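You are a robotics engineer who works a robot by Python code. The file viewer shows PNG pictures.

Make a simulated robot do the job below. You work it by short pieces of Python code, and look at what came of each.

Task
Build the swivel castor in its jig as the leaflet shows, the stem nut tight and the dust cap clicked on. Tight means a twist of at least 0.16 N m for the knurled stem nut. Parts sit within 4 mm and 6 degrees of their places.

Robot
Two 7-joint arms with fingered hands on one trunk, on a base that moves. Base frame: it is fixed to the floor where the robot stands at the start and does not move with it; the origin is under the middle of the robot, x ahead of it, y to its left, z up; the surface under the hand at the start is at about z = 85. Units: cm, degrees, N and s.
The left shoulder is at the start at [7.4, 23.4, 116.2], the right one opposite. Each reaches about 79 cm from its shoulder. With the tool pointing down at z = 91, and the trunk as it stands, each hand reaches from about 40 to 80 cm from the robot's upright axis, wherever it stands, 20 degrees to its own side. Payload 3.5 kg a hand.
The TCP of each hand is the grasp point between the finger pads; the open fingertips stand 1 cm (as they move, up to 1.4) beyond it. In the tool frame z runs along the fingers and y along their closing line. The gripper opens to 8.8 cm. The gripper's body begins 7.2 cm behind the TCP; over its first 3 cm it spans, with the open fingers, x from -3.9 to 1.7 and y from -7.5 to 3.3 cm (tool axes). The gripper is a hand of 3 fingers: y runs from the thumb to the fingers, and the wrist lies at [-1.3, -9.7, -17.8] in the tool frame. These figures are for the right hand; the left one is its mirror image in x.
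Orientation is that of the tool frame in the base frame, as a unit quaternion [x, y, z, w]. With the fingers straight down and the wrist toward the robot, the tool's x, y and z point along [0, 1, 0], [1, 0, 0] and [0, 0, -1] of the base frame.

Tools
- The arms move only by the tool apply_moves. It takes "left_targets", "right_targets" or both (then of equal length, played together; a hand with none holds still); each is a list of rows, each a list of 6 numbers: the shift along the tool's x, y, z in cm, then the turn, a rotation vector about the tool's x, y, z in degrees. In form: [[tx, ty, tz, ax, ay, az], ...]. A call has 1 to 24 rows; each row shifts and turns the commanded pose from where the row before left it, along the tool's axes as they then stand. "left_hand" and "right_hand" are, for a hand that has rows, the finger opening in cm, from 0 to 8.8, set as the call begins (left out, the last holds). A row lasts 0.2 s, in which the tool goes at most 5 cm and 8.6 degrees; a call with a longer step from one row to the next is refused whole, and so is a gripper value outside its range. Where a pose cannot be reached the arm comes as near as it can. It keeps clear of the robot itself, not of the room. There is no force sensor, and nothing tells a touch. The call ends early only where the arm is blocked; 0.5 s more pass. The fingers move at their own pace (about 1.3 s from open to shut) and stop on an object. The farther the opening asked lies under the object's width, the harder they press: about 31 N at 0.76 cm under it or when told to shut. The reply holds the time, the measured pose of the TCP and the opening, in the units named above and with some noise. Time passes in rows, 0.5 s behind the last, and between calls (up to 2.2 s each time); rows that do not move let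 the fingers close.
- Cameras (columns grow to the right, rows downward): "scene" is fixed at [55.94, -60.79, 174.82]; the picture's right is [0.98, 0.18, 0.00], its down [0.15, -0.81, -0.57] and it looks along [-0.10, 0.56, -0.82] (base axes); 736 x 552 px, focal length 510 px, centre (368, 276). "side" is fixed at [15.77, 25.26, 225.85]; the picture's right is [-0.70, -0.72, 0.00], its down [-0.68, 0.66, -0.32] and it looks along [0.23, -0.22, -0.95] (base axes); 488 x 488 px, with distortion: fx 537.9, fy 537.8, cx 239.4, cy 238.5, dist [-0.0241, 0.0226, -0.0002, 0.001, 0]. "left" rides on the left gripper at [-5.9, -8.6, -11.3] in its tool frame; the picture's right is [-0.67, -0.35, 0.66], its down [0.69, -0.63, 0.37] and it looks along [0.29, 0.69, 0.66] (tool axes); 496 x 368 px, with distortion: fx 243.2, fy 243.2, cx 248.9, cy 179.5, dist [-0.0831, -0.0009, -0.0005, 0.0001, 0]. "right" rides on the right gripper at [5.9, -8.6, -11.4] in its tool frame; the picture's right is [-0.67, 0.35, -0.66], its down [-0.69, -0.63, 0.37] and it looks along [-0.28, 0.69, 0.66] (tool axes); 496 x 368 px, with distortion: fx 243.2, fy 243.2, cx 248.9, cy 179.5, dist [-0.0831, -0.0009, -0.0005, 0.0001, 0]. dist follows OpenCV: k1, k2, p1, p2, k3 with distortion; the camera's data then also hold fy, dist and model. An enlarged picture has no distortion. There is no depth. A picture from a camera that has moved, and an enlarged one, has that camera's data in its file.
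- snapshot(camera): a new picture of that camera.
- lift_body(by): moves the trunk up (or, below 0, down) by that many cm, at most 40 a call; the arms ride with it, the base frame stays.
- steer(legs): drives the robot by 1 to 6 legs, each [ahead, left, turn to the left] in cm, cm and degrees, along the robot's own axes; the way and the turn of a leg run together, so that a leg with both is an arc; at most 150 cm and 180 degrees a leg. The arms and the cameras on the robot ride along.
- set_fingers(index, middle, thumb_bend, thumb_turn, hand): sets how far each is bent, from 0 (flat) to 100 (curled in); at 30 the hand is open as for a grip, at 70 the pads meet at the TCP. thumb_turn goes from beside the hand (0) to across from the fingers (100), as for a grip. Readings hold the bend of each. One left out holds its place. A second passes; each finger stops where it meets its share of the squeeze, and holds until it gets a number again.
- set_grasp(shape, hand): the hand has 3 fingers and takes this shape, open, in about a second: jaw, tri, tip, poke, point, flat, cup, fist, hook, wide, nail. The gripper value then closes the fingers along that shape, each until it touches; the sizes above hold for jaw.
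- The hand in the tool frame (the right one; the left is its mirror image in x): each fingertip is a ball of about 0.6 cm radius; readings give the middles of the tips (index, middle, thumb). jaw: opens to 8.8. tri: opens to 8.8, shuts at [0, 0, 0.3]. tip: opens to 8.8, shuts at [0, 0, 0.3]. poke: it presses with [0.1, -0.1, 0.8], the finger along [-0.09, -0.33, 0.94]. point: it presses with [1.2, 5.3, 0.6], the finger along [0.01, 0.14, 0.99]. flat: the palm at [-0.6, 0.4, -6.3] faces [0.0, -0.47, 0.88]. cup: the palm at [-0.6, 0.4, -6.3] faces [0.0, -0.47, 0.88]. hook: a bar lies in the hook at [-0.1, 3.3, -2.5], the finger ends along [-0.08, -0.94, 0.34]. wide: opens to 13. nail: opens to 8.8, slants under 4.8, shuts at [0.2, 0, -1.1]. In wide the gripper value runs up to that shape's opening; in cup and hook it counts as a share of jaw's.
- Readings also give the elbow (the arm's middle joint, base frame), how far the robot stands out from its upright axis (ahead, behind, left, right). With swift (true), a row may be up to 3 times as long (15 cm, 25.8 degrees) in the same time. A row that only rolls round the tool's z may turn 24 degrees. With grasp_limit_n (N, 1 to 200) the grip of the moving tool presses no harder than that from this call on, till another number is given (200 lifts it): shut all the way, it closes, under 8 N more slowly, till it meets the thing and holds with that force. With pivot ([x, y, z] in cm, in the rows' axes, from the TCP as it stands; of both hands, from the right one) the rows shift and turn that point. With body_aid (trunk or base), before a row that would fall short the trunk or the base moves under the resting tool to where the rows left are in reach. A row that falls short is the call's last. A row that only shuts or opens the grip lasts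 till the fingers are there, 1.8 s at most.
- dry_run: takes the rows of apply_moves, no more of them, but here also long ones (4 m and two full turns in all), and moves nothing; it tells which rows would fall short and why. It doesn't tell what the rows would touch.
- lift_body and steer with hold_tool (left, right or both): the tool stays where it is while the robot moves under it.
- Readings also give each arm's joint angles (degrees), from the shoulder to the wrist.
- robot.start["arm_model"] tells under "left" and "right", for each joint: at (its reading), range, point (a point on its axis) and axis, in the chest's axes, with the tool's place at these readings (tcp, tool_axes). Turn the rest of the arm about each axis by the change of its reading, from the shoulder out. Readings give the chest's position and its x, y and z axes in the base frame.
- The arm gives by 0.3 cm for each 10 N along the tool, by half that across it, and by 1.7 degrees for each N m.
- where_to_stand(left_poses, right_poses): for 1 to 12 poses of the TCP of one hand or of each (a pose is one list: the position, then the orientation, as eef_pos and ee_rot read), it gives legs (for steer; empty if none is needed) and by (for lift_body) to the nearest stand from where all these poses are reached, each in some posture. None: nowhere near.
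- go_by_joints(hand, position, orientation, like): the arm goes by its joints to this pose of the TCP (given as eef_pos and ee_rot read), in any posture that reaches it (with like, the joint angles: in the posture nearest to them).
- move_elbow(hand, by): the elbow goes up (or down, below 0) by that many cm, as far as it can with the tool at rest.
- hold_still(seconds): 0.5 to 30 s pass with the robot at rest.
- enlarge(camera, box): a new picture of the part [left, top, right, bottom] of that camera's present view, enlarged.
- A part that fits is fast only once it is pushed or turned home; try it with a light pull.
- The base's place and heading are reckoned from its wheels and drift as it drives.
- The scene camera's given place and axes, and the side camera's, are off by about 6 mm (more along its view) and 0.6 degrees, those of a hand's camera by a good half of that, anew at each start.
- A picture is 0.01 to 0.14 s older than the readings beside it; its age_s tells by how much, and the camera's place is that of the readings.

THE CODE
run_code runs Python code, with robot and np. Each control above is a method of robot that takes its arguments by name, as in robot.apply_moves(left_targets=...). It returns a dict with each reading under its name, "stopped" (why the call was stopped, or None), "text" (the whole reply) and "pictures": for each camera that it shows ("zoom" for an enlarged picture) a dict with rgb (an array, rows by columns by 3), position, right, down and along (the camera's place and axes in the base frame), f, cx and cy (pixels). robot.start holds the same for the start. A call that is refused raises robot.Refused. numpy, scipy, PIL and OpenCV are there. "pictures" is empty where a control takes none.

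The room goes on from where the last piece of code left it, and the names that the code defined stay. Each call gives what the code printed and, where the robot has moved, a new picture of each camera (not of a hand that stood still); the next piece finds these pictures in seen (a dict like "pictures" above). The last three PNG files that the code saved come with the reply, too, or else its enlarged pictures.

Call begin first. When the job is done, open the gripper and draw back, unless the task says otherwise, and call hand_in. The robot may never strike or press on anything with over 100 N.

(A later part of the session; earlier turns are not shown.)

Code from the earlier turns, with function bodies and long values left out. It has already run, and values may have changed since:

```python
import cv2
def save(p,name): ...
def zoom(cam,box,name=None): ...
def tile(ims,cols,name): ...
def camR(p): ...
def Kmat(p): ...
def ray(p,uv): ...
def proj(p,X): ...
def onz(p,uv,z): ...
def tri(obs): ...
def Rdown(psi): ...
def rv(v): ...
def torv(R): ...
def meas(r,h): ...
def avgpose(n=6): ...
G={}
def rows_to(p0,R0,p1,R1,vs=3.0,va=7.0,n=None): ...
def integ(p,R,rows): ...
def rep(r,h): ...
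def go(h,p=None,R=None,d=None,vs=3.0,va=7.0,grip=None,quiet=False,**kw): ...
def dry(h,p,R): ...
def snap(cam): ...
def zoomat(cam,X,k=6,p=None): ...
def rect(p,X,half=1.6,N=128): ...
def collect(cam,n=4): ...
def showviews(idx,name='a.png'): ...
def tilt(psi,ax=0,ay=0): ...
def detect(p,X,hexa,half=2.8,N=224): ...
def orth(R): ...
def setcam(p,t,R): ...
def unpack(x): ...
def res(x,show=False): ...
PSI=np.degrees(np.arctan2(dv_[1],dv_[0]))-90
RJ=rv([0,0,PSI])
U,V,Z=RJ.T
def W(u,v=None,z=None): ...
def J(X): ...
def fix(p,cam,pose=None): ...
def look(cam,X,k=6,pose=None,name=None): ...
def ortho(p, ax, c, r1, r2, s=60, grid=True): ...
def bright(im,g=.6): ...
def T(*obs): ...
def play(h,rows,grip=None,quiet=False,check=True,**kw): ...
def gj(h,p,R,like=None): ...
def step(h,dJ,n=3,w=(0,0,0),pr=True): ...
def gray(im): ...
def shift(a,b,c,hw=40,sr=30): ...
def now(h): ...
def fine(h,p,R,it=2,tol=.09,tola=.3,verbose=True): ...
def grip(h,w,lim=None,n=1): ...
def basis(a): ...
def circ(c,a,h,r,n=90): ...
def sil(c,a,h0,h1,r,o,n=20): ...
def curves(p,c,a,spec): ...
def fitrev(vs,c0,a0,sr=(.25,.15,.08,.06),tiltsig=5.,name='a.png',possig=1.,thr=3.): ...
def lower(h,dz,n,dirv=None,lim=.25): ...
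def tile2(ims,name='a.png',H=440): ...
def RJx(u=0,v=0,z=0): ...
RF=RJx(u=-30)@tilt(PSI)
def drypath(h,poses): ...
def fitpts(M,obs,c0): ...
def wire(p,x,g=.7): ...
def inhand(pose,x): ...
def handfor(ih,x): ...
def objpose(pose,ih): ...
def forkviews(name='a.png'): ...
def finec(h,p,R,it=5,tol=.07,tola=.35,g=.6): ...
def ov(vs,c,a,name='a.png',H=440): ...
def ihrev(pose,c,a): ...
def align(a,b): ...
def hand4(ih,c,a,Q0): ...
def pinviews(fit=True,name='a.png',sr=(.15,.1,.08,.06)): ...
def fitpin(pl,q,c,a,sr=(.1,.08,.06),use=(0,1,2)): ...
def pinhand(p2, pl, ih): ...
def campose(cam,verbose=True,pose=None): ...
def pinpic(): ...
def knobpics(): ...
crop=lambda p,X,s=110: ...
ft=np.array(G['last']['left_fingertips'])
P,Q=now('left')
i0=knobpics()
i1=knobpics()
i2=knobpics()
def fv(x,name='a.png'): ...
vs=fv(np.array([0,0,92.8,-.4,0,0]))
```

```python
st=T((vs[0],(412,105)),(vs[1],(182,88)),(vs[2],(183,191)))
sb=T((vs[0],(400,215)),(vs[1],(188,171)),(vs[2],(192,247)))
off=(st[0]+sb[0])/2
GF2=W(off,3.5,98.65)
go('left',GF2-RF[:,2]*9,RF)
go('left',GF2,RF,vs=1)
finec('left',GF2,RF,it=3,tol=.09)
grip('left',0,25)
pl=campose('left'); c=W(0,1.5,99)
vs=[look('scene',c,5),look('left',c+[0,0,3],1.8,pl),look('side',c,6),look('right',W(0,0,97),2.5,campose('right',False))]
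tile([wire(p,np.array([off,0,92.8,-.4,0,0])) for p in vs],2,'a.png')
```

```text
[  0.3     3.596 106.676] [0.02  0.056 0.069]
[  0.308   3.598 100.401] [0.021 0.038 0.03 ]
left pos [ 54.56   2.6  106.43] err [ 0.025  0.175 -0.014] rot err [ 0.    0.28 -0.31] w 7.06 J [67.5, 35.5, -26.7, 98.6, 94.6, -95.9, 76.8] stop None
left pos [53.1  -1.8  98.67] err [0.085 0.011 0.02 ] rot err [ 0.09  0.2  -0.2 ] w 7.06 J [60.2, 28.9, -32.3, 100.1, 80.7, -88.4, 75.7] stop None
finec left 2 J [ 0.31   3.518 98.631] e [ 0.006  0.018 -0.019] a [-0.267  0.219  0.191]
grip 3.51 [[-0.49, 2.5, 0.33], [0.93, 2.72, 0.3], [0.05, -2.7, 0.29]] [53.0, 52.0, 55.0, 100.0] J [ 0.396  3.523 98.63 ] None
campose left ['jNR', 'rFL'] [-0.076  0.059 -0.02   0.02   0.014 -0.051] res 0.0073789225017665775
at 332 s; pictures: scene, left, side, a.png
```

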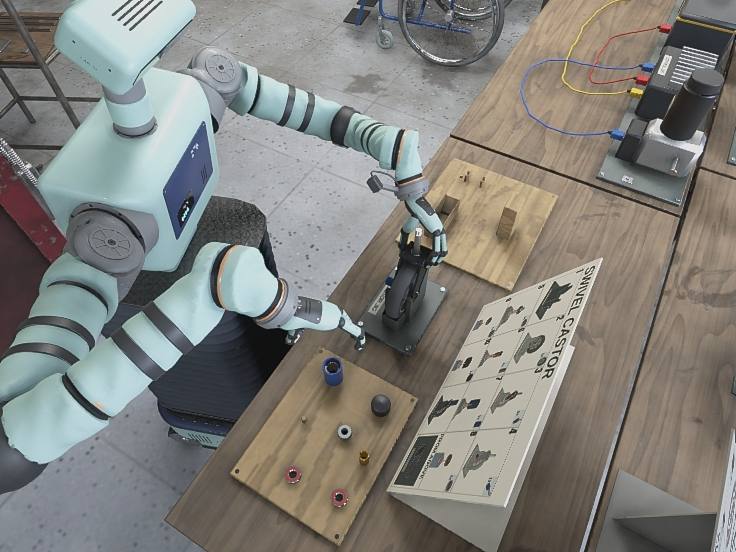

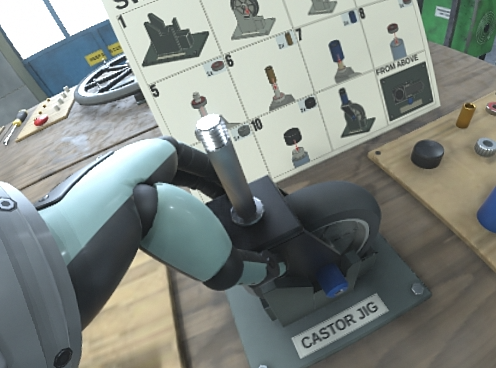

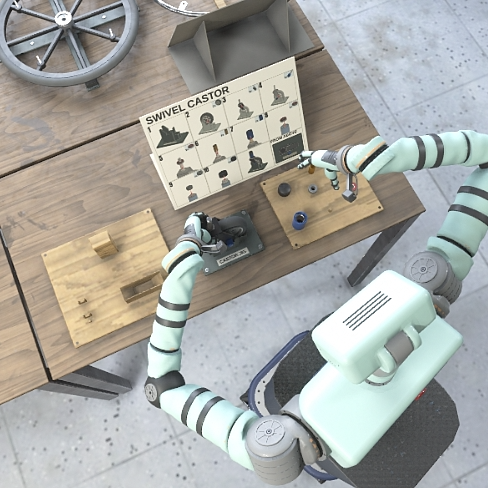

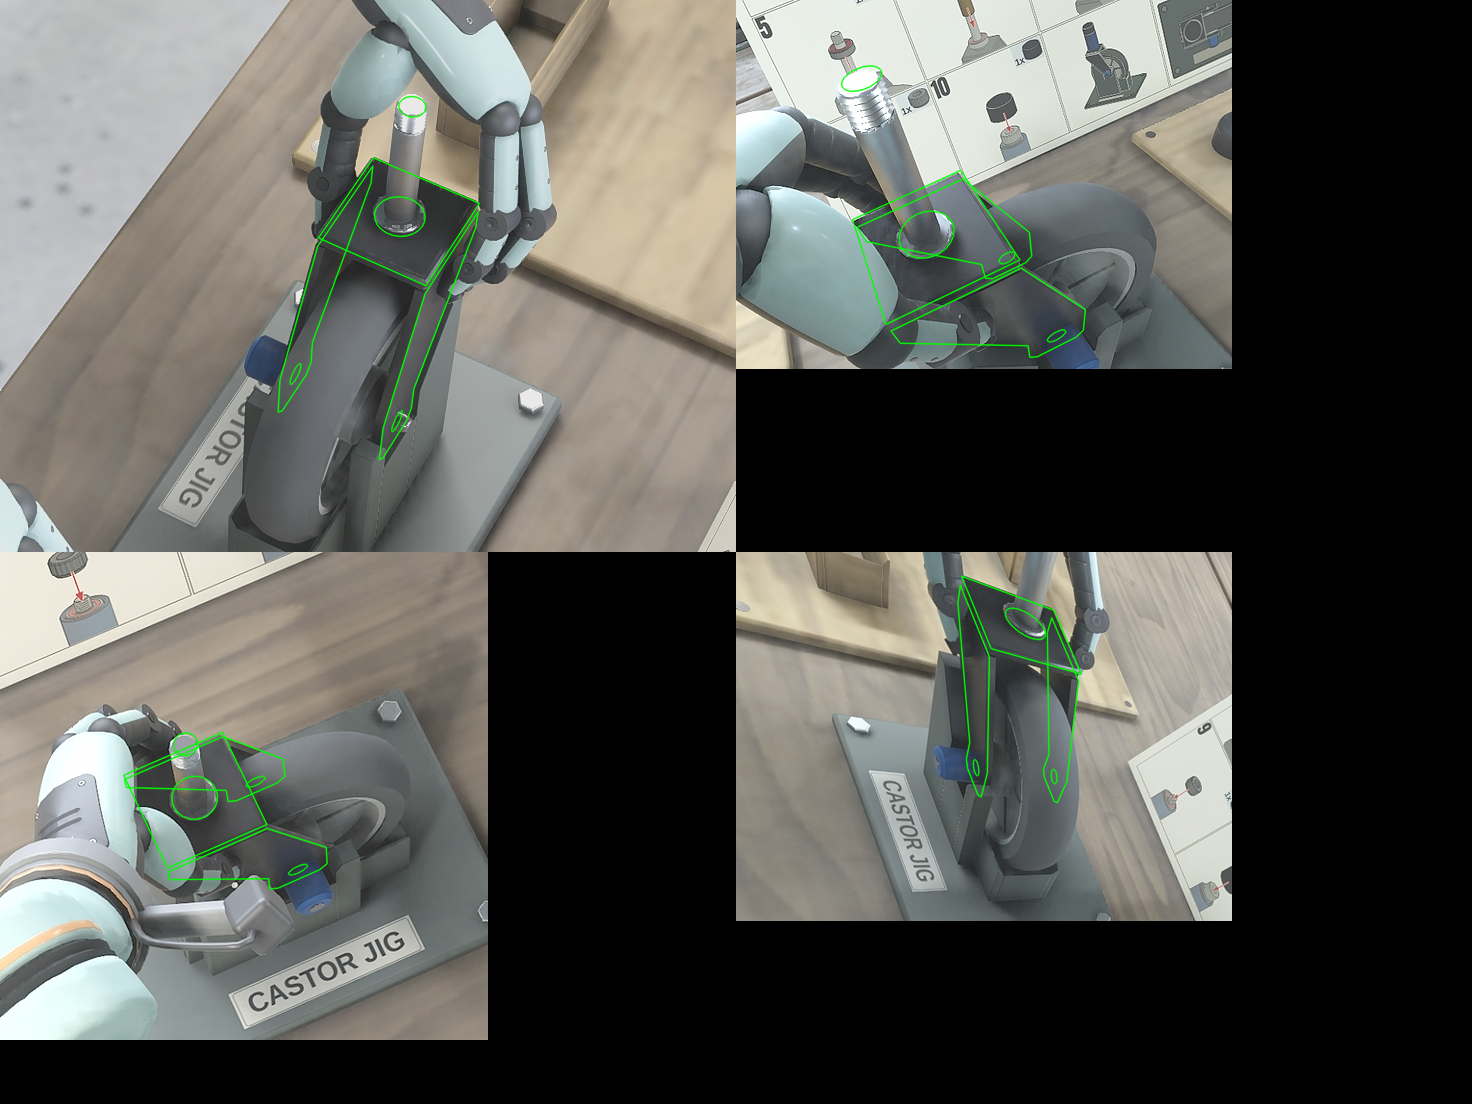

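```python
p0=pl[0].copy()
go('left',d=Z*.45,vs=.3)
go('left',d=-U*.27,vs=.3)
print((campose('left')[0]-p0)@RJ)
go('left',d=-Z*.55,vs=.2)
print((campose('left')[0]-p0)@RJ)
grip('left',7)
go('left',d=-RF[:,2]*9-U*2,vs=1.2)
vs=fv(np.array([0,0,92.8,-.5,0,0]))
```

```text
left pos [53.01 -1.82 98.85] err [-0.005 -0.009 -0.25 ] rot err [-0.29  0.46  0.16] w 3.46 J [60.3, 29.0, -32.4, 100.8, 80.5, -88.5, 76.8] stop None
left pos [52.86 -1.82 99.01] err [ 0.099 -0.101 -0.09 ] rot err [-0.31  0.3   0.21] w 3.45 J [60.1, 29.2, -32.4, 101.5, 80.5, -88.7, 77.3] stop None
campose left ['jNR', 'rFL'] [-0.102  0.061 -0.066  0.074  0.041 -0.012] res 0.008216869437491855
[-0.263 -0.082  0.333]
left pos [52.86 -1.69 98.67] err [0.099 0.029 0.12 ] rot err [-0.47  0.33  0.21] w 3.45 J [59.4, 28.5, -31.8, 101.3, 80.0, -89.0, 76.7] stop None
campose left ['jNR', 'rFL'] [-0.116 -0.     0.007 -0.024  0.017 -0.114] res 0.010604492281223683
[-0.347 -0.039  0.047]
grip 7.25 [[-0.54, 4.16, 0.38], [0.85, 4.07, 0.39], [0.07, -4.26, 0.29]] [38.0, 38.0, 37.0, 98.0] J [-0.003  3.422 98.58 ] None
left pos [ 52.5    3.12 106.29] err [ 0.101 -0.072 -0.054] rot err [-0.23  0.23  0.31] w 7.25 J [65.1, 37.9, -26.3, 104.8, 95.0, -96.4, 80.9] stop None
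campose left ['jNL', 'jNR', 'jFL', 'rFL'] [-0.118  0.11   0.059 -0.026  0.063 -0.154] res 0.02058542549241184
at 340 s; pictures: scene, left, side, a.png
```

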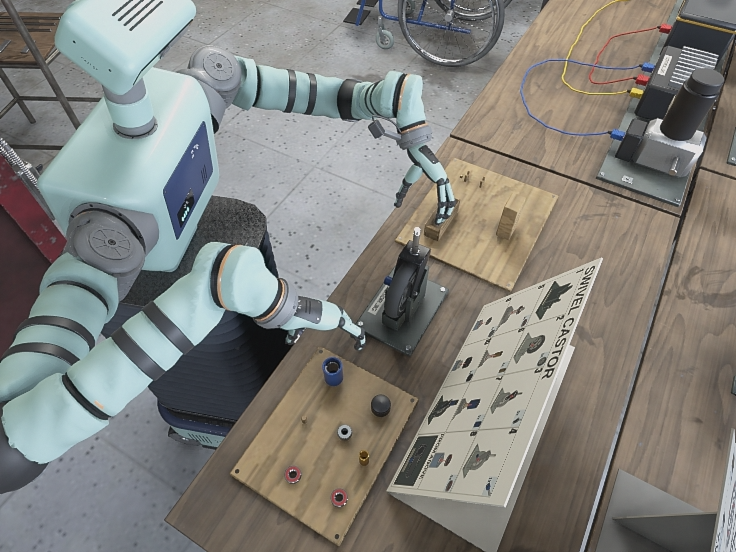

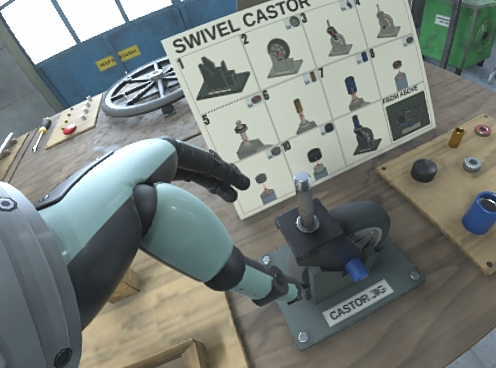

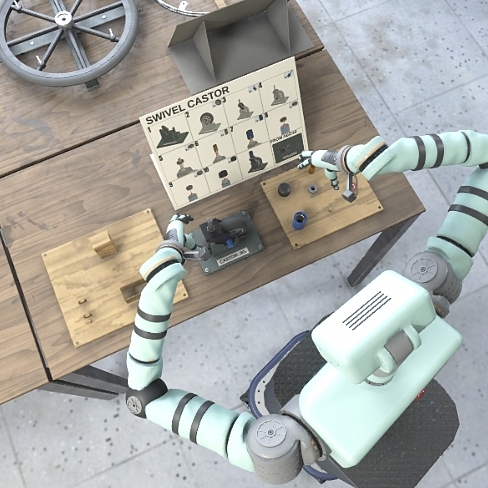

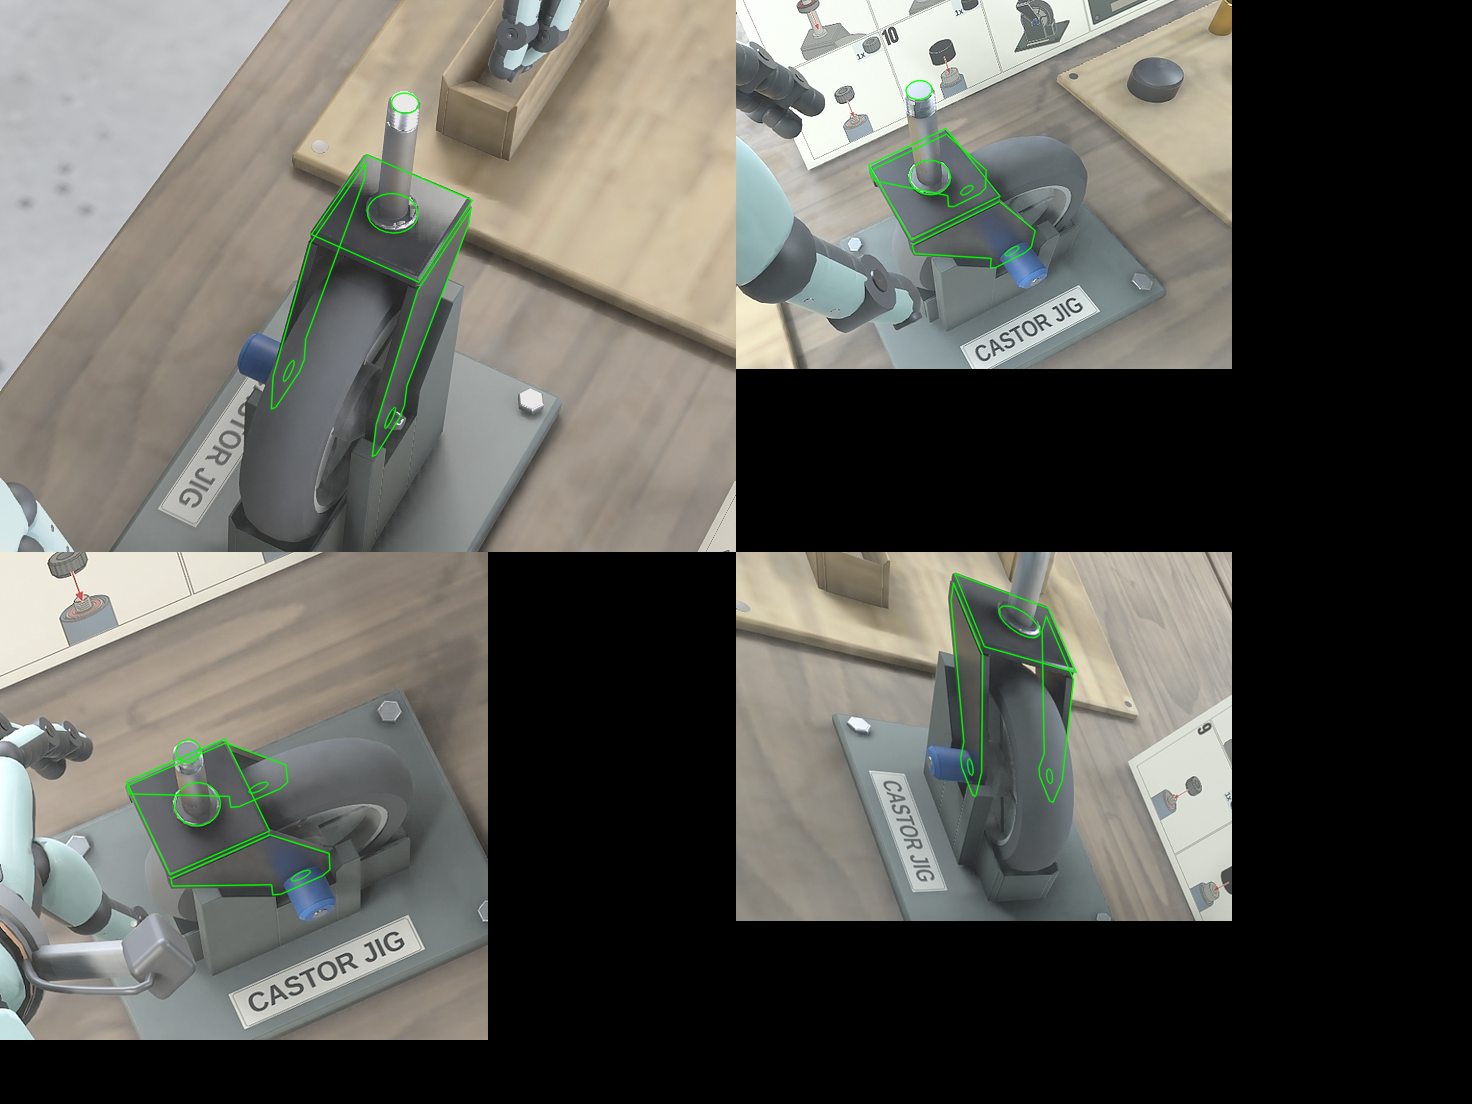

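```python
go('left',W(-6,20,108),RF)
r=go('right',W(-6,-34,98),tilt(PSI+20,10))
pr=campose('right')
sp={}
for n,uv,z in [('housing',(333,363),91),('cap',(381,404),87.5),('nut',(345,431),87),('spacer',(364,454),89.5),('b1',(293,474),87),('b2',(340,497),87)]:
    sp[n]=J(onz(fix(snap('scene'),'scene'),uv,z)); print(n,sp[n])
rr1={n:look('right',W(sp[n]-[0,0,.5]),6,pr) for n in sp}
tile([rr1[n]['rgb'] for n in sp],3,'a.png')
```

```text
left pos [ 52.67  15.9  107.94] err [ 0.014  0.051 -0.06 ] rot err [-0.34  0.15  0.25] w 7.25 J [57.2, 52.4, -14.7, 103.8, 110.4, -97.7, 67.7] stop None
right pos [ 34.44 -34.88  98.09] err [0.027 0.096 0.09 ] rot err [ 0.01 -0.43 -0.17] w 8.78 J [45.5, 123.0, -46.8, 142.6, 94.1, -52.1, 67.6] stop None
campose right ['jNR', 'jFR', 'rFL', 'rNL', 'rNR'] [-0.011  0.074 -0.054  0.048  0.005 -0.105] res 0.01435679707933155
housing [ -4.033 -19.819  91.   ]
cap [  6.673 -21.017  87.5  ]
nut [  3.528 -28.289  87.   ]
spacer [  8.819 -30.662  89.5  ]
b1 [ -0.196 -38.809  87.   ]
b2 [  8.514 -37.943  87.   ]
at 345 s; pictures: scene, right, left, side, a.png
```

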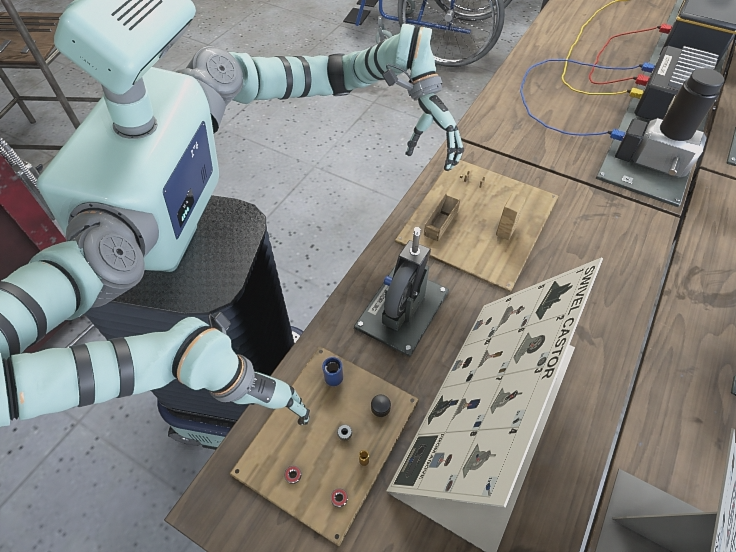

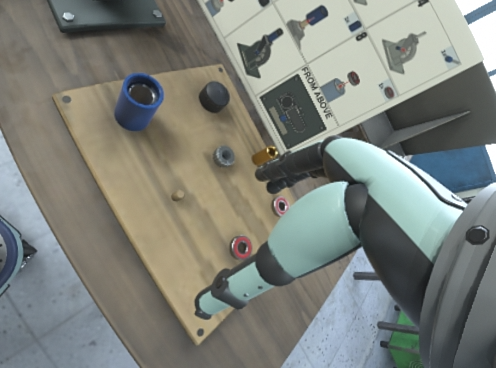

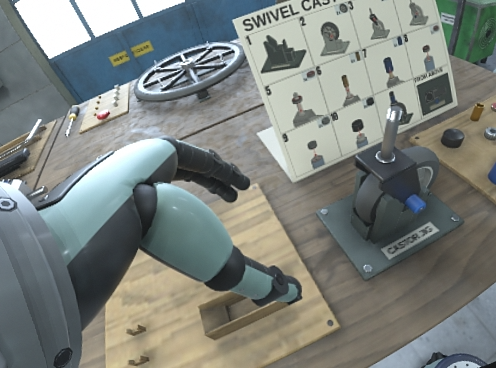

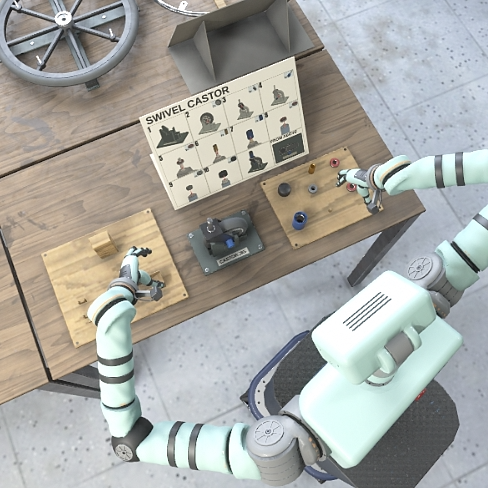

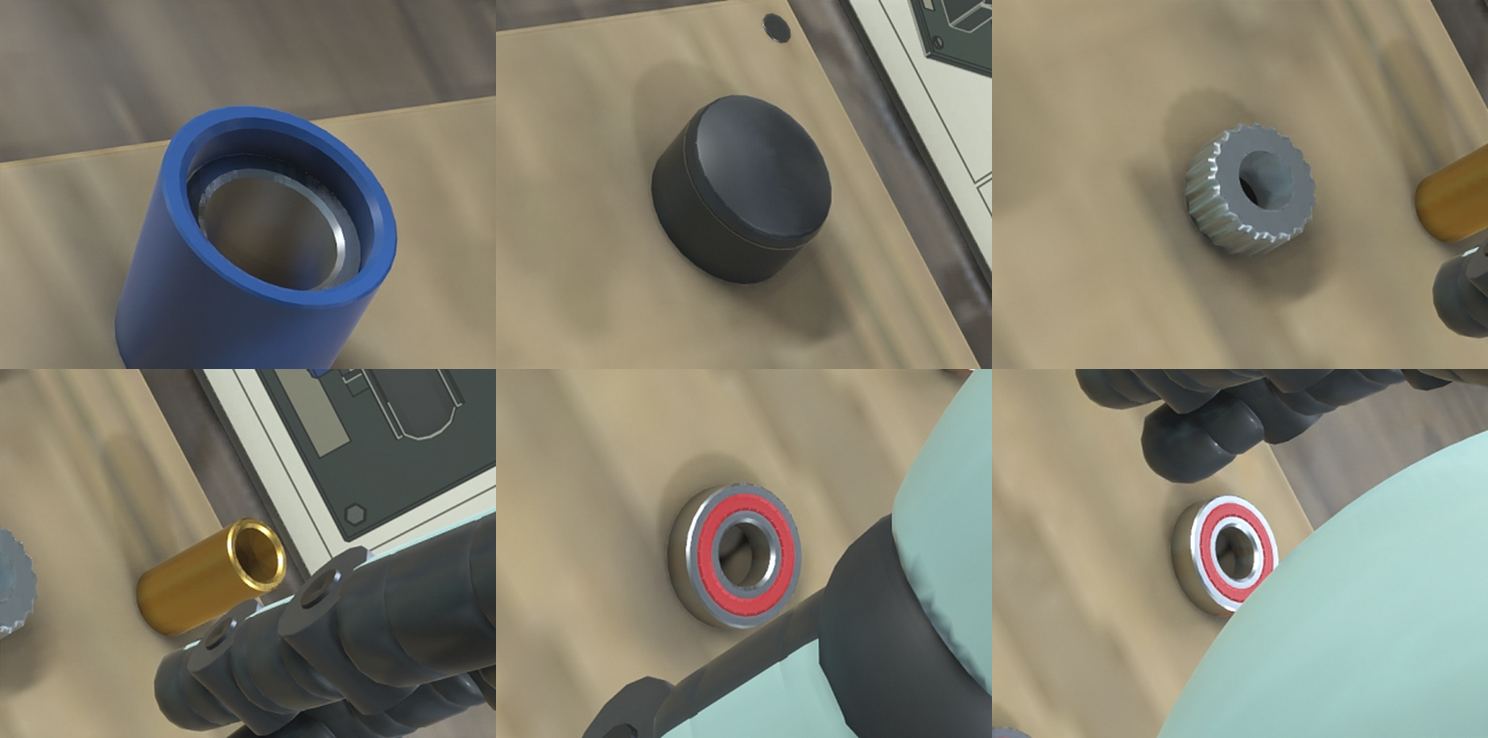

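```python
ss={n:look('scene',W(sp[n]),6) for n in sp}; sd={n:look('side',W(sp[n]),6) for n in sp}
rc={'housing':(280,203),'cap':(764-496,166),'nut':(1266-992,181),'spacer':(256,555-369),'b1':(747-496,554-369),'b2':(1234-992,549-369)}
ims=[]
for n in sp:
    o,d=ray(rr1[n],rc[n]); zs=np.arange(86,92,.01); P=o+np.outer((zs-o[2])/d[2],d)
    Xs=onz(ss[n],proj(ss[n],W(sp[n]))[0],sp[n][2]); X,e=tri([(rr1[n],rc[n]),(ss[n],proj(ss[n],W(sp[n]))[0])]); sp[n]=J(X); print(n,sp[n],e)
    for p in(rr1[n],ss[n],sd[n]): ims.append(bright(ortho(p,2,sp[n][2],(sp[n][1]-2.2,sp[n][1]+2.2),(sp[n][0]-2.2,sp[n][0]+2.2),56),.8))
tile(ims,6,'a.png')
```

```text
housing [ -3.99  -20.038  90.952] [0.224 0.224]
cap [  6.719 -21.068  87.779] [0.044 0.044]
nut [  3.581 -28.425  87.285] [0.059 0.059]
spacer [  8.772 -30.693  89.298] [0.08 0.08]
b1 [ -0.297 -38.791  86.678] [0.034 0.034]
b2 [  8.428 -37.917  86.567] [0.045 0.045]
at 345 s; pictures: a.png
```

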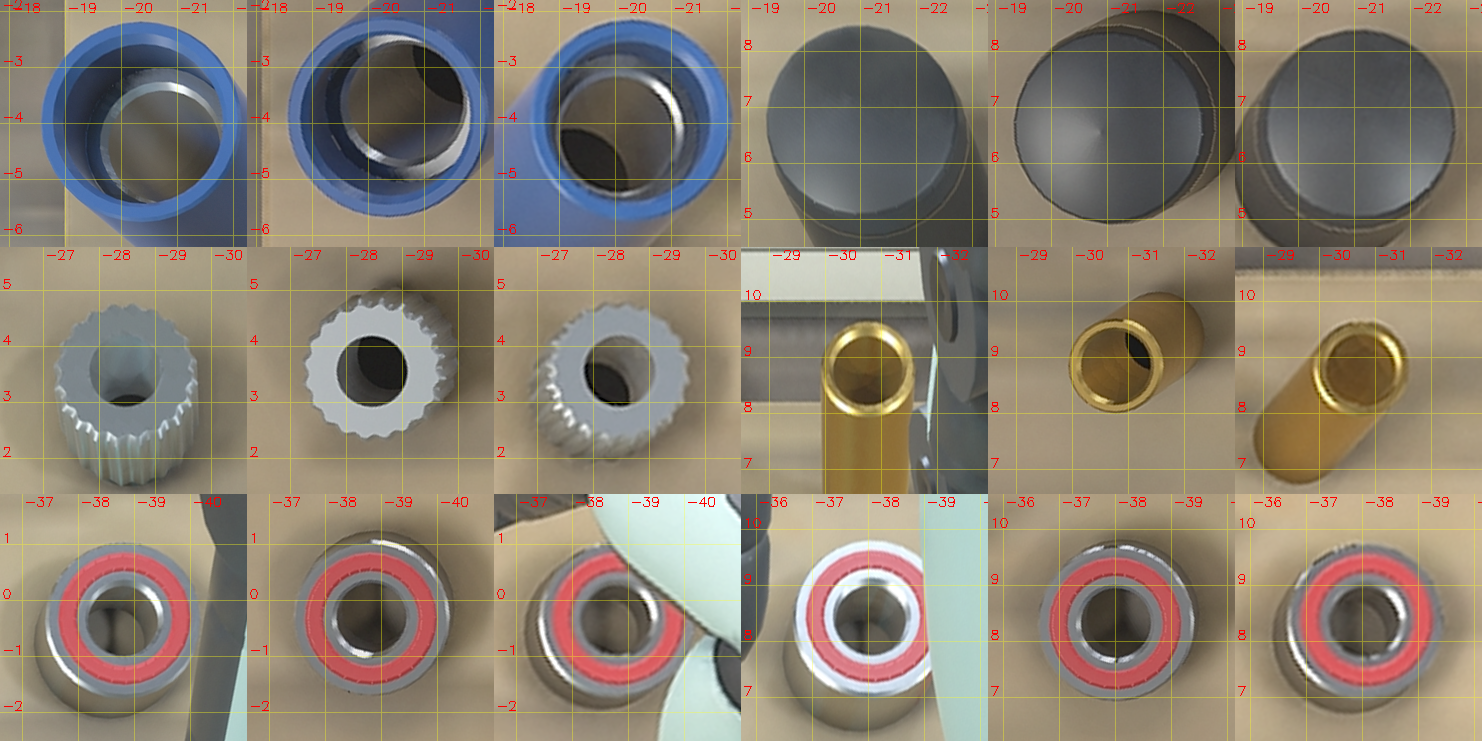

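```python
SPEC={'b':[('c',0,1.15),('c',0,.86)],'spacer':[('c',0,.83,'far'),('s',-3.2,-.2,.83)],'housing':[('c',0,1.75,'far'),('s',-4.6,-.3,1.75),('c',0,1.5)],'nut':[('c',0,.62)],'cap':[('c',0,1.7,'far'),('s',-1.5,-.4,1.75)]}
PP={}
allv=[]
for n,z in [('b1',86.72),('b2',86.72),('spacer',89.32),('housing',90.92),('nut',87.12),('cap',87.8)]:
    s=SPEC['b' if n[0]=='b' else n]; c0=W(sp[n][0],sp[n][1],z)
    vs_=[(p[n],s) for p in(rr1,ss,sd)]
    c,a=fitrev(vs_,c0,Z,sr=(.2,.12,.08,.05),tiltsig=.02,name=None); PP[n]=J(c)
    for p,s in vs_:
        uv=proj(p,c)[0]; k=3.2*p['f']/np.linalg.norm(c-p['position']); M=np.float32([[120/k,0,120-uv[0]*120/k],[0,120/k,120-uv[1]*120/k]])
        im=cv2.warpAffine(p['rgb'],M,(240,240),flags=cv2.INTER_CUBIC)
        for q_ in curves(p,c,a,s)[0]: q2=M@np.r_[q_,1]; cv2.circle(im,(int(round(q2[0])),int(round(q2[1]))),0,(0,255,0),-1)
        allv.append(im)
tile(allv,6,'a.png')
```

```text
c J [ -0.32  -38.804  86.689] axis J [-0.  0.  1.] deg [-0.   0.  57.3] inl 0.75
c J [  8.336 -38.007  86.686] axis J [-0. -0.  1.] deg [-0.  -0.  57.3] inl 0.73
c J [  8.799 -30.746  89.091] axis J [-0.  0.  1.] deg [-0.   0.  57.3] inl 0.69
c J [ -3.969 -20.197  91.163] axis J [-0.  0.  1.] deg [-0.   0.  57.3] inl 0.59
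c J [  3.563 -28.459  87.287] axis J [-0. -0.  1.] deg [-0.  -0.  57.3] inl 0.91
c J [  6.668 -21.049  87.868] axis J [-0.  0.  1.] deg [-0.   0.  57.3] inl 0.67
at 345 s; pictures: a.png
```

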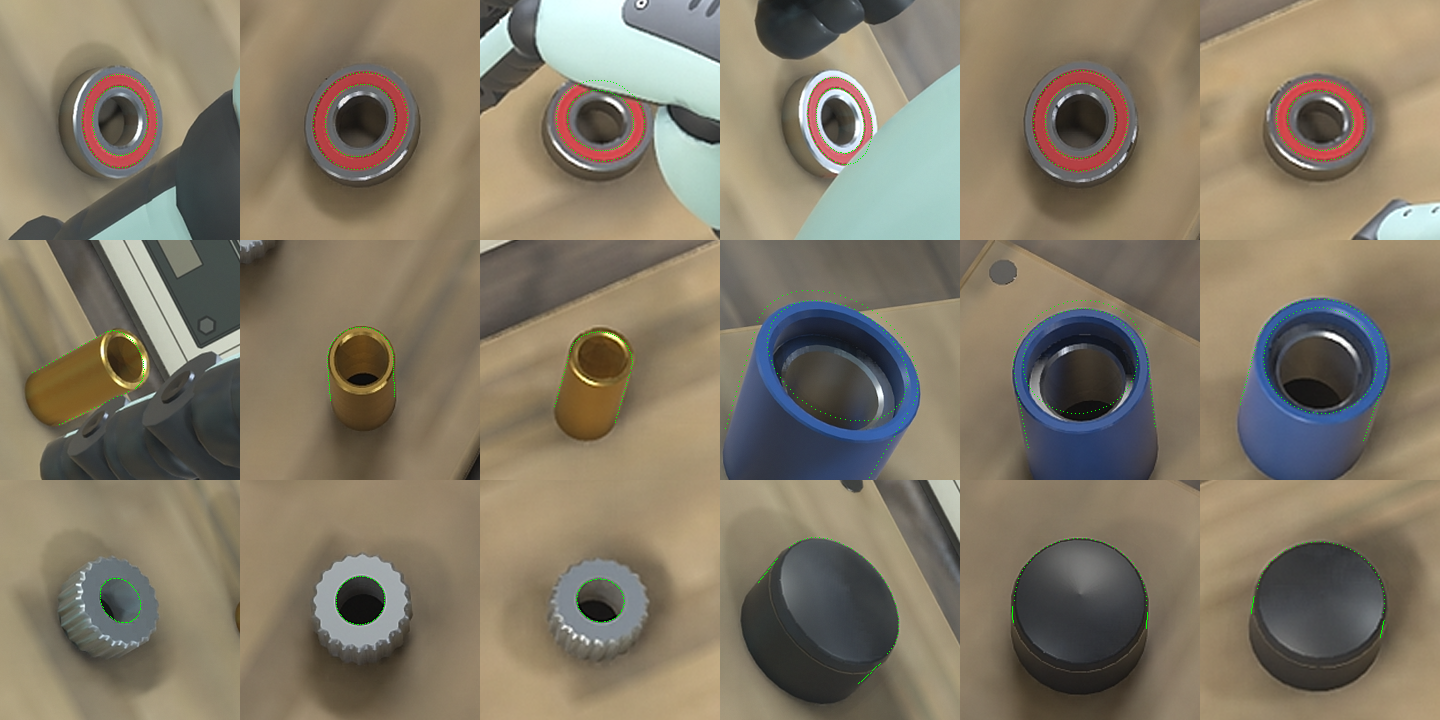

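```python
go('left',W(-4,20,100.5),RF)
RR=tilt(30)
def tcp4(cJ,z,R,off=(-.15,.06,0)): 
    p=W(cJ[0],cJ[1],z); return p-R@np.array(off)
g1=tcp4(PP['b1'],86.9,RR)
ok=drypath('right',[(g1+[0,0,8],RR),(g1,RR),(g1+[0,0,20],RR),(W(0,-10,111),RR),(W(0,3.5,111),RR),(W(0,3.5,101.5),RR)])
if ok:
    go('right',g1+[0,0,8],RR,grip=4.2)
    go('right',g1+[0,0,1.3],RR,vs=1.5)
    pr=finec('right',g1+[0,0,1.3],RR); print(G['last']['right_fingertips'])
    c=W(PP['b1']); tile2([look('scene',c,6),look('right',c,4,pr),look('side',c,6)])
```

```text
left pos [ 54.6   15.15 100.55] err [ 0.062 -0.023  0.05 ] rot err [-0.4   0.37  0.1 ] w 7.25 J [49.9, 45.1, -15.1, 100.1, 100.2, -92.4, 58.3] stop None
every row is in reach
right pos [ 38.19 -41.27  95.03] err [0.18  0.047 0.13 ] rot err [ 0.13 -0.47 -0.  ] w 3.95 J [53.5, 121.0, -71.1, 123.6, 130.6, -26.7, -23.8] stop None
right pos [ 38.06 -41.29  88.25] err [0.05  0.027 0.05 ] rot err [ 0.08 -0.31 -0.1 ] w 4.12 J [47.0, 113.1, -74.3, 121.0, 118.3, -16.2, -23.0] stop None
finec right 5 J [ -0.522 -38.709  88.116] e [-0.049  0.044 -0.084] a [ 0.104 -0.026 -0.128]
[[0.49, 2.72, 0.27], [-0.87, 2.63, 0.32], [0.01, -2.86, 0.18]]
at 354 s; pictures: scene, right, left, side, a.png
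```

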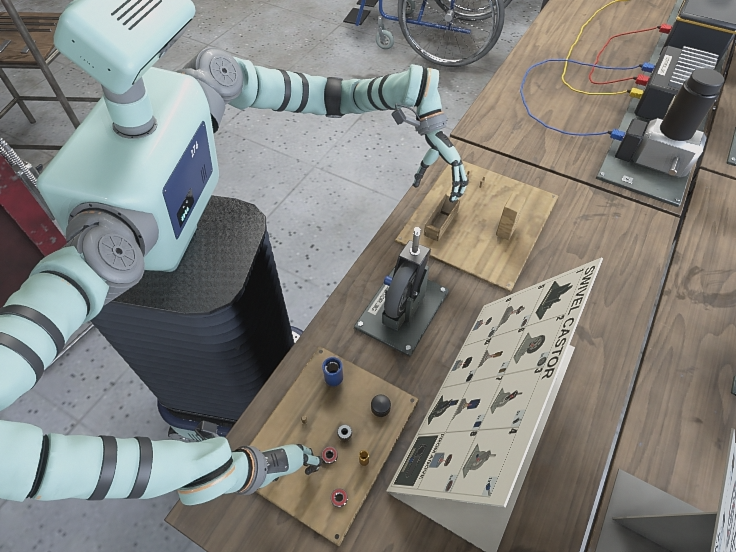

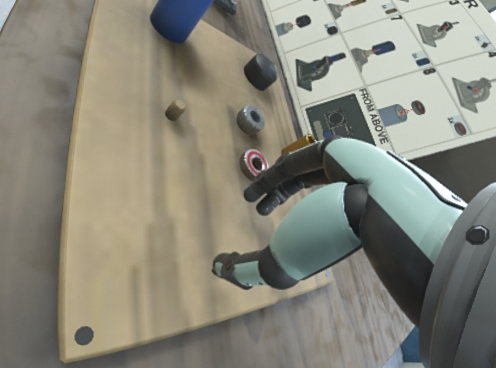

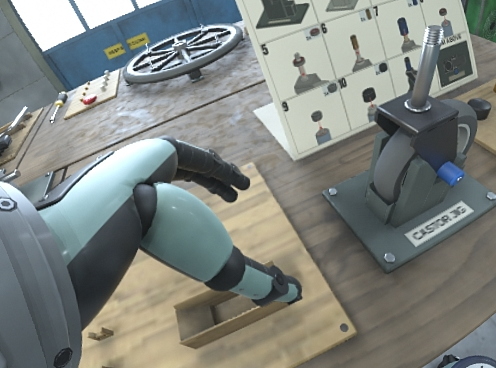

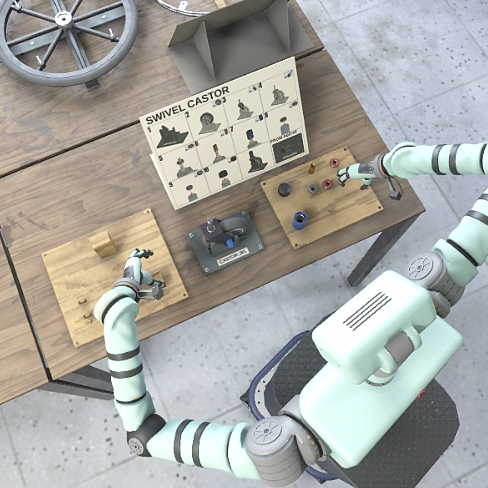

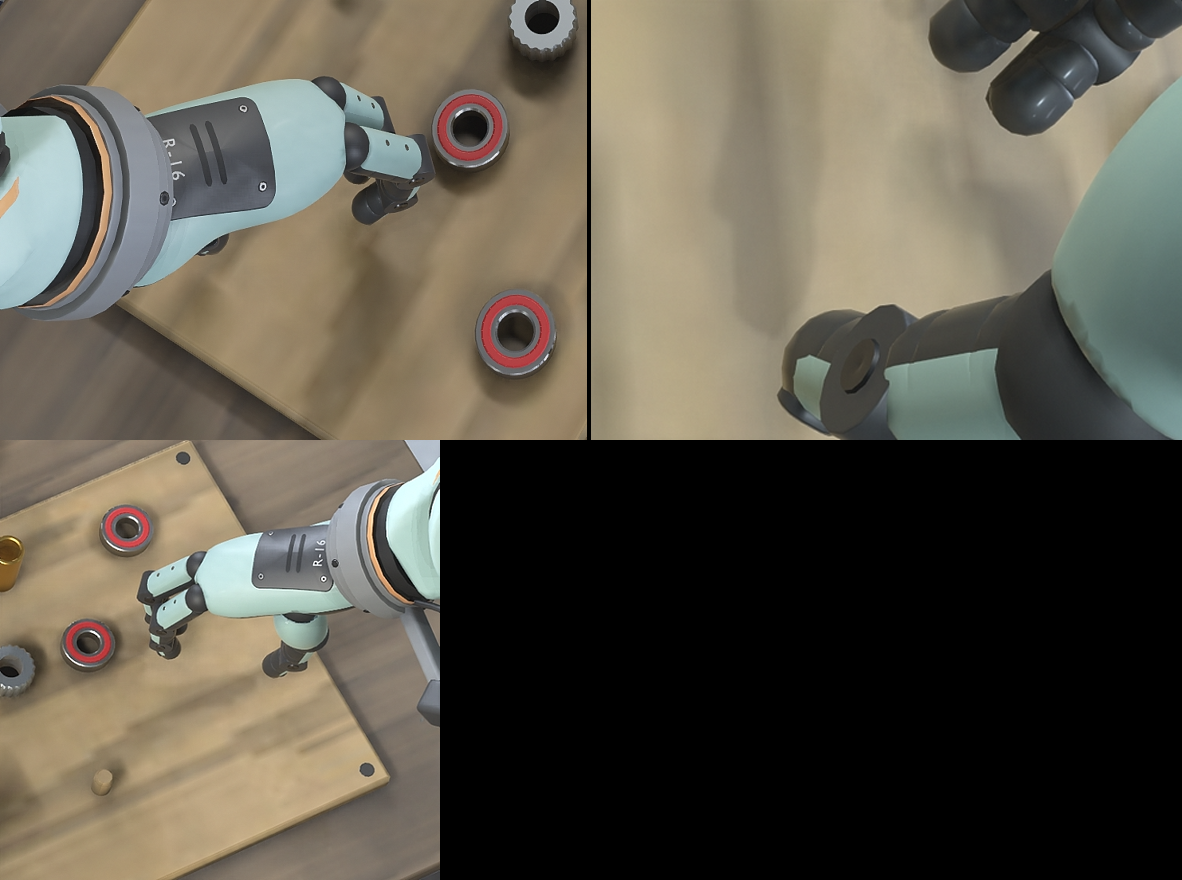

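```python
go('right',d=Z*8,vs=1.5)
pr=campose('right')
sc=fix(snap('scene'),'scene')
sp['b1']=J(onz(sc,(329,455),86.7)); print(sp['b1'])
def measure(names,pr,name='a.png'):
    allv=[]
    for n in names:
        s=SPEC['b' if n[0]=='b' else n]; c0=W(PP[n])
        vs_=[(look('right',c0,6,pr),s),(look('scene',c0,6),s),(look('side',c0,6),s)]
        c,a=fitrev(vs_,c0,Z,sr=(.25,.12,.08,.05),tiltsig=.02,name=None); print('  ',n,'moved',J(c)-PP[n]); PP[n]=J(c)
        allv+=[ovc(p,s,c,a) for p,s in vs_]
    tile(allv,6,name)
def ovc(p,s,c,a,half=3.2,N=240,cc=None,g=1):
    G['c0']=c;G['a0']=a; cc=c if cc is None else cc
    uv=proj(p,cc)[0]; k=half*p['f']/((cc-p['position'])@p['along']); h=N/2; M=np.float32([[h/k,0,h-uv[0]*h/k],[0,h/k,h-uv[1]*h/k]])
    im=bright(cv2.warpAffine(p['rgb'],M,(N,N),flags=cv2.INTER_CUBIC),g)
    for q_ in curves(p,c,a,s)[0]: q2=M@np.r_[q_,1]; cv2.circle(im,(int(round(q2[0])),int(round(q2[1]))),0,(0,255,0),-1)
    return im
PP['b1']=sp['b1']; SPEC['housing']=[('c',0,1.75,'far'),('s',-4.4,-.3,1.8),('c',0,1.5)]; PP['housing']=np.array([-4.0,-20.25,90.75])
measure(list(PP),pr)
```

```text
right pos [ 38.18 -41.32  96.26] err [ 0.17  -0.003  0.06 ] rot err [ 0.1  -0.06 -0.1 ] w 4.12 J [53.4, 122.4, -69.2, 123.2, 134.0, -29.2, -24.6] stop None
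campose right ['rFL', 'rNL', 'rNR'] [-0.131 -0.08   0.017 -0.007  0.043  0.008] res 0.009253908633578162
[  3.266 -33.111  86.7  ]
c J [  3.274 -32.996  86.71 ] axis J [-0. -0.  1.] deg [-0.  -0.  57.3] inl 0.78
   b1 moved [0.008 0.114 0.01 ]
c J [  8.335 -38.003  86.716] axis J [-0.  0.  1.] deg [-0.   0.  57.3] inl 0.8
   b2 moved [-0.001  0.004  0.03 ]
c J [  8.821 -30.757  89.074] axis J [-0.  0.  1.] deg [-0.   0.  57.3] inl 0.69
   spacer moved [ 0.021 -0.011 -0.016]
c J [ -3.913 -20.282  90.929] axis J [-0.004  0.011  1.   ] deg [-0.2  0.6 57.3] inl 0.71
   housing moved [ 0.087 -0.032  0.179]
c J [  3.563 -28.459  87.297] axis J [-0. -0.  1.] deg [-0.  -0.  57.3] inl 0.9
   nut moved [ 0.    -0.001  0.01 ]
c J [  6.661 -21.052  87.872] axis J [0. 0. 1.] deg [ 0.   0.  57.3] inl 0.65
   cap moved [-0.007 -0.003  0.004]
at 356 s; pictures: scene, right, side, a.png
```

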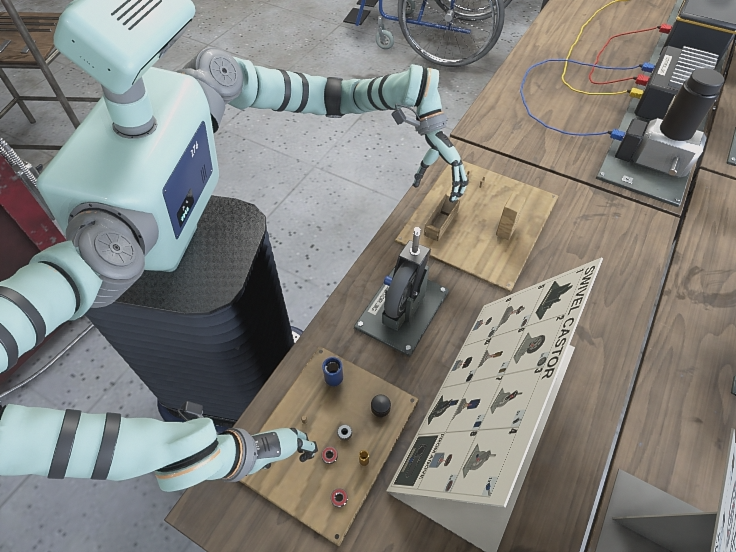

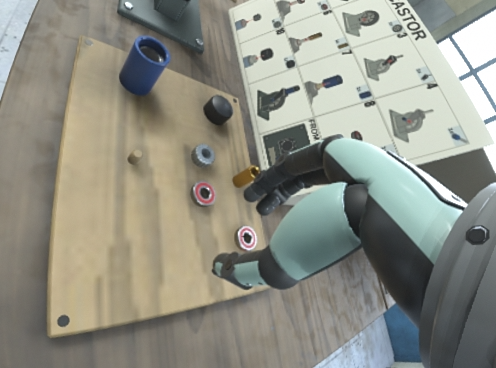

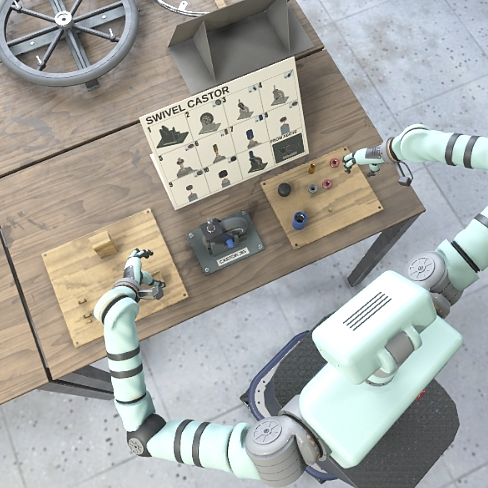

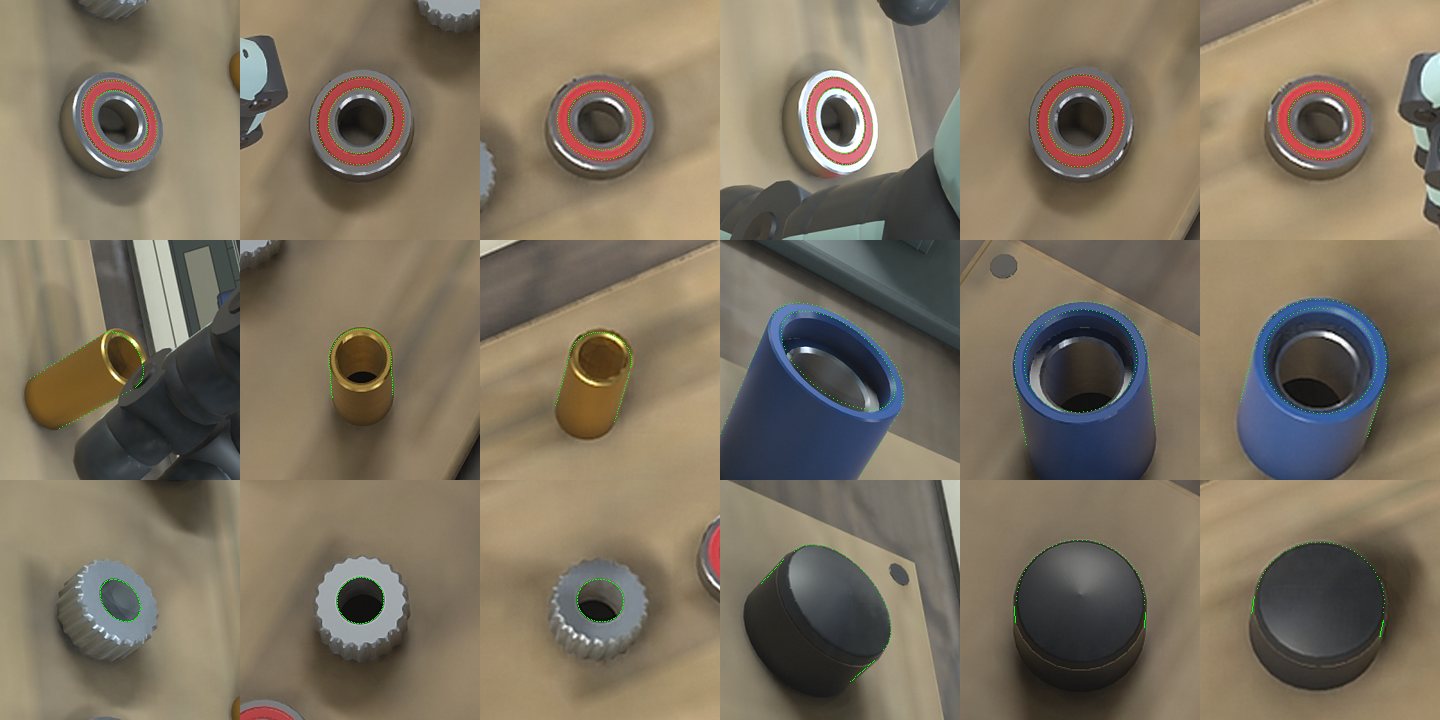

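```python
g1=tcp4(PP['b2'],86.9,RR)
go('right',g1+[0,0,9],RR)
go('right',g1+[0,0,1.5],RR,vs=1.2)
pr=finec('right',g1+[0,0,1.5],RR,it=2); print(G['last']['right_fingertips'])
measure(['b2'],pr,'b.png')
c=W(PP['b2']); tile2([look('scene',c,6),look('right',c,3,pr),look('side',c,6)])
```

```text
right pos [ 46.3  -43.63  95.87] err [-0.127 -0.143 -0.03 ] rot err [-0.08  0.31  0.16] w 4.12 J [55.0, 106.3, -62.4, 103.8, 131.7, -42.8, -17.4] stop None
right pos [ 46.49 -43.45  88.34] err [ 0.063  0.037 -0.06 ] rot err [-0.08  0.31 -0.  ] w 4.12 J [48.5, 99.8, -65.3, 101.9, 124.6, -32.0, -21.7] stop None
finec right 0 J [  8.149 -37.95   88.419] e [-0.033  0.002  0.019] a [-0.18   0.279 -0.027]
[[0.49, 2.72, 0.27], [-0.87, 2.63, 0.32], [0.01, -2.86, 0.18]]
c J [  8.337 -38.003  86.704] axis J [-0.  0.  1.] deg [-0.   0.  57.3] inl 0.67
   b2 moved [ 0.001  0.    -0.012]
at 360 s; pictures: scene, right, side, b.png, a.png
```

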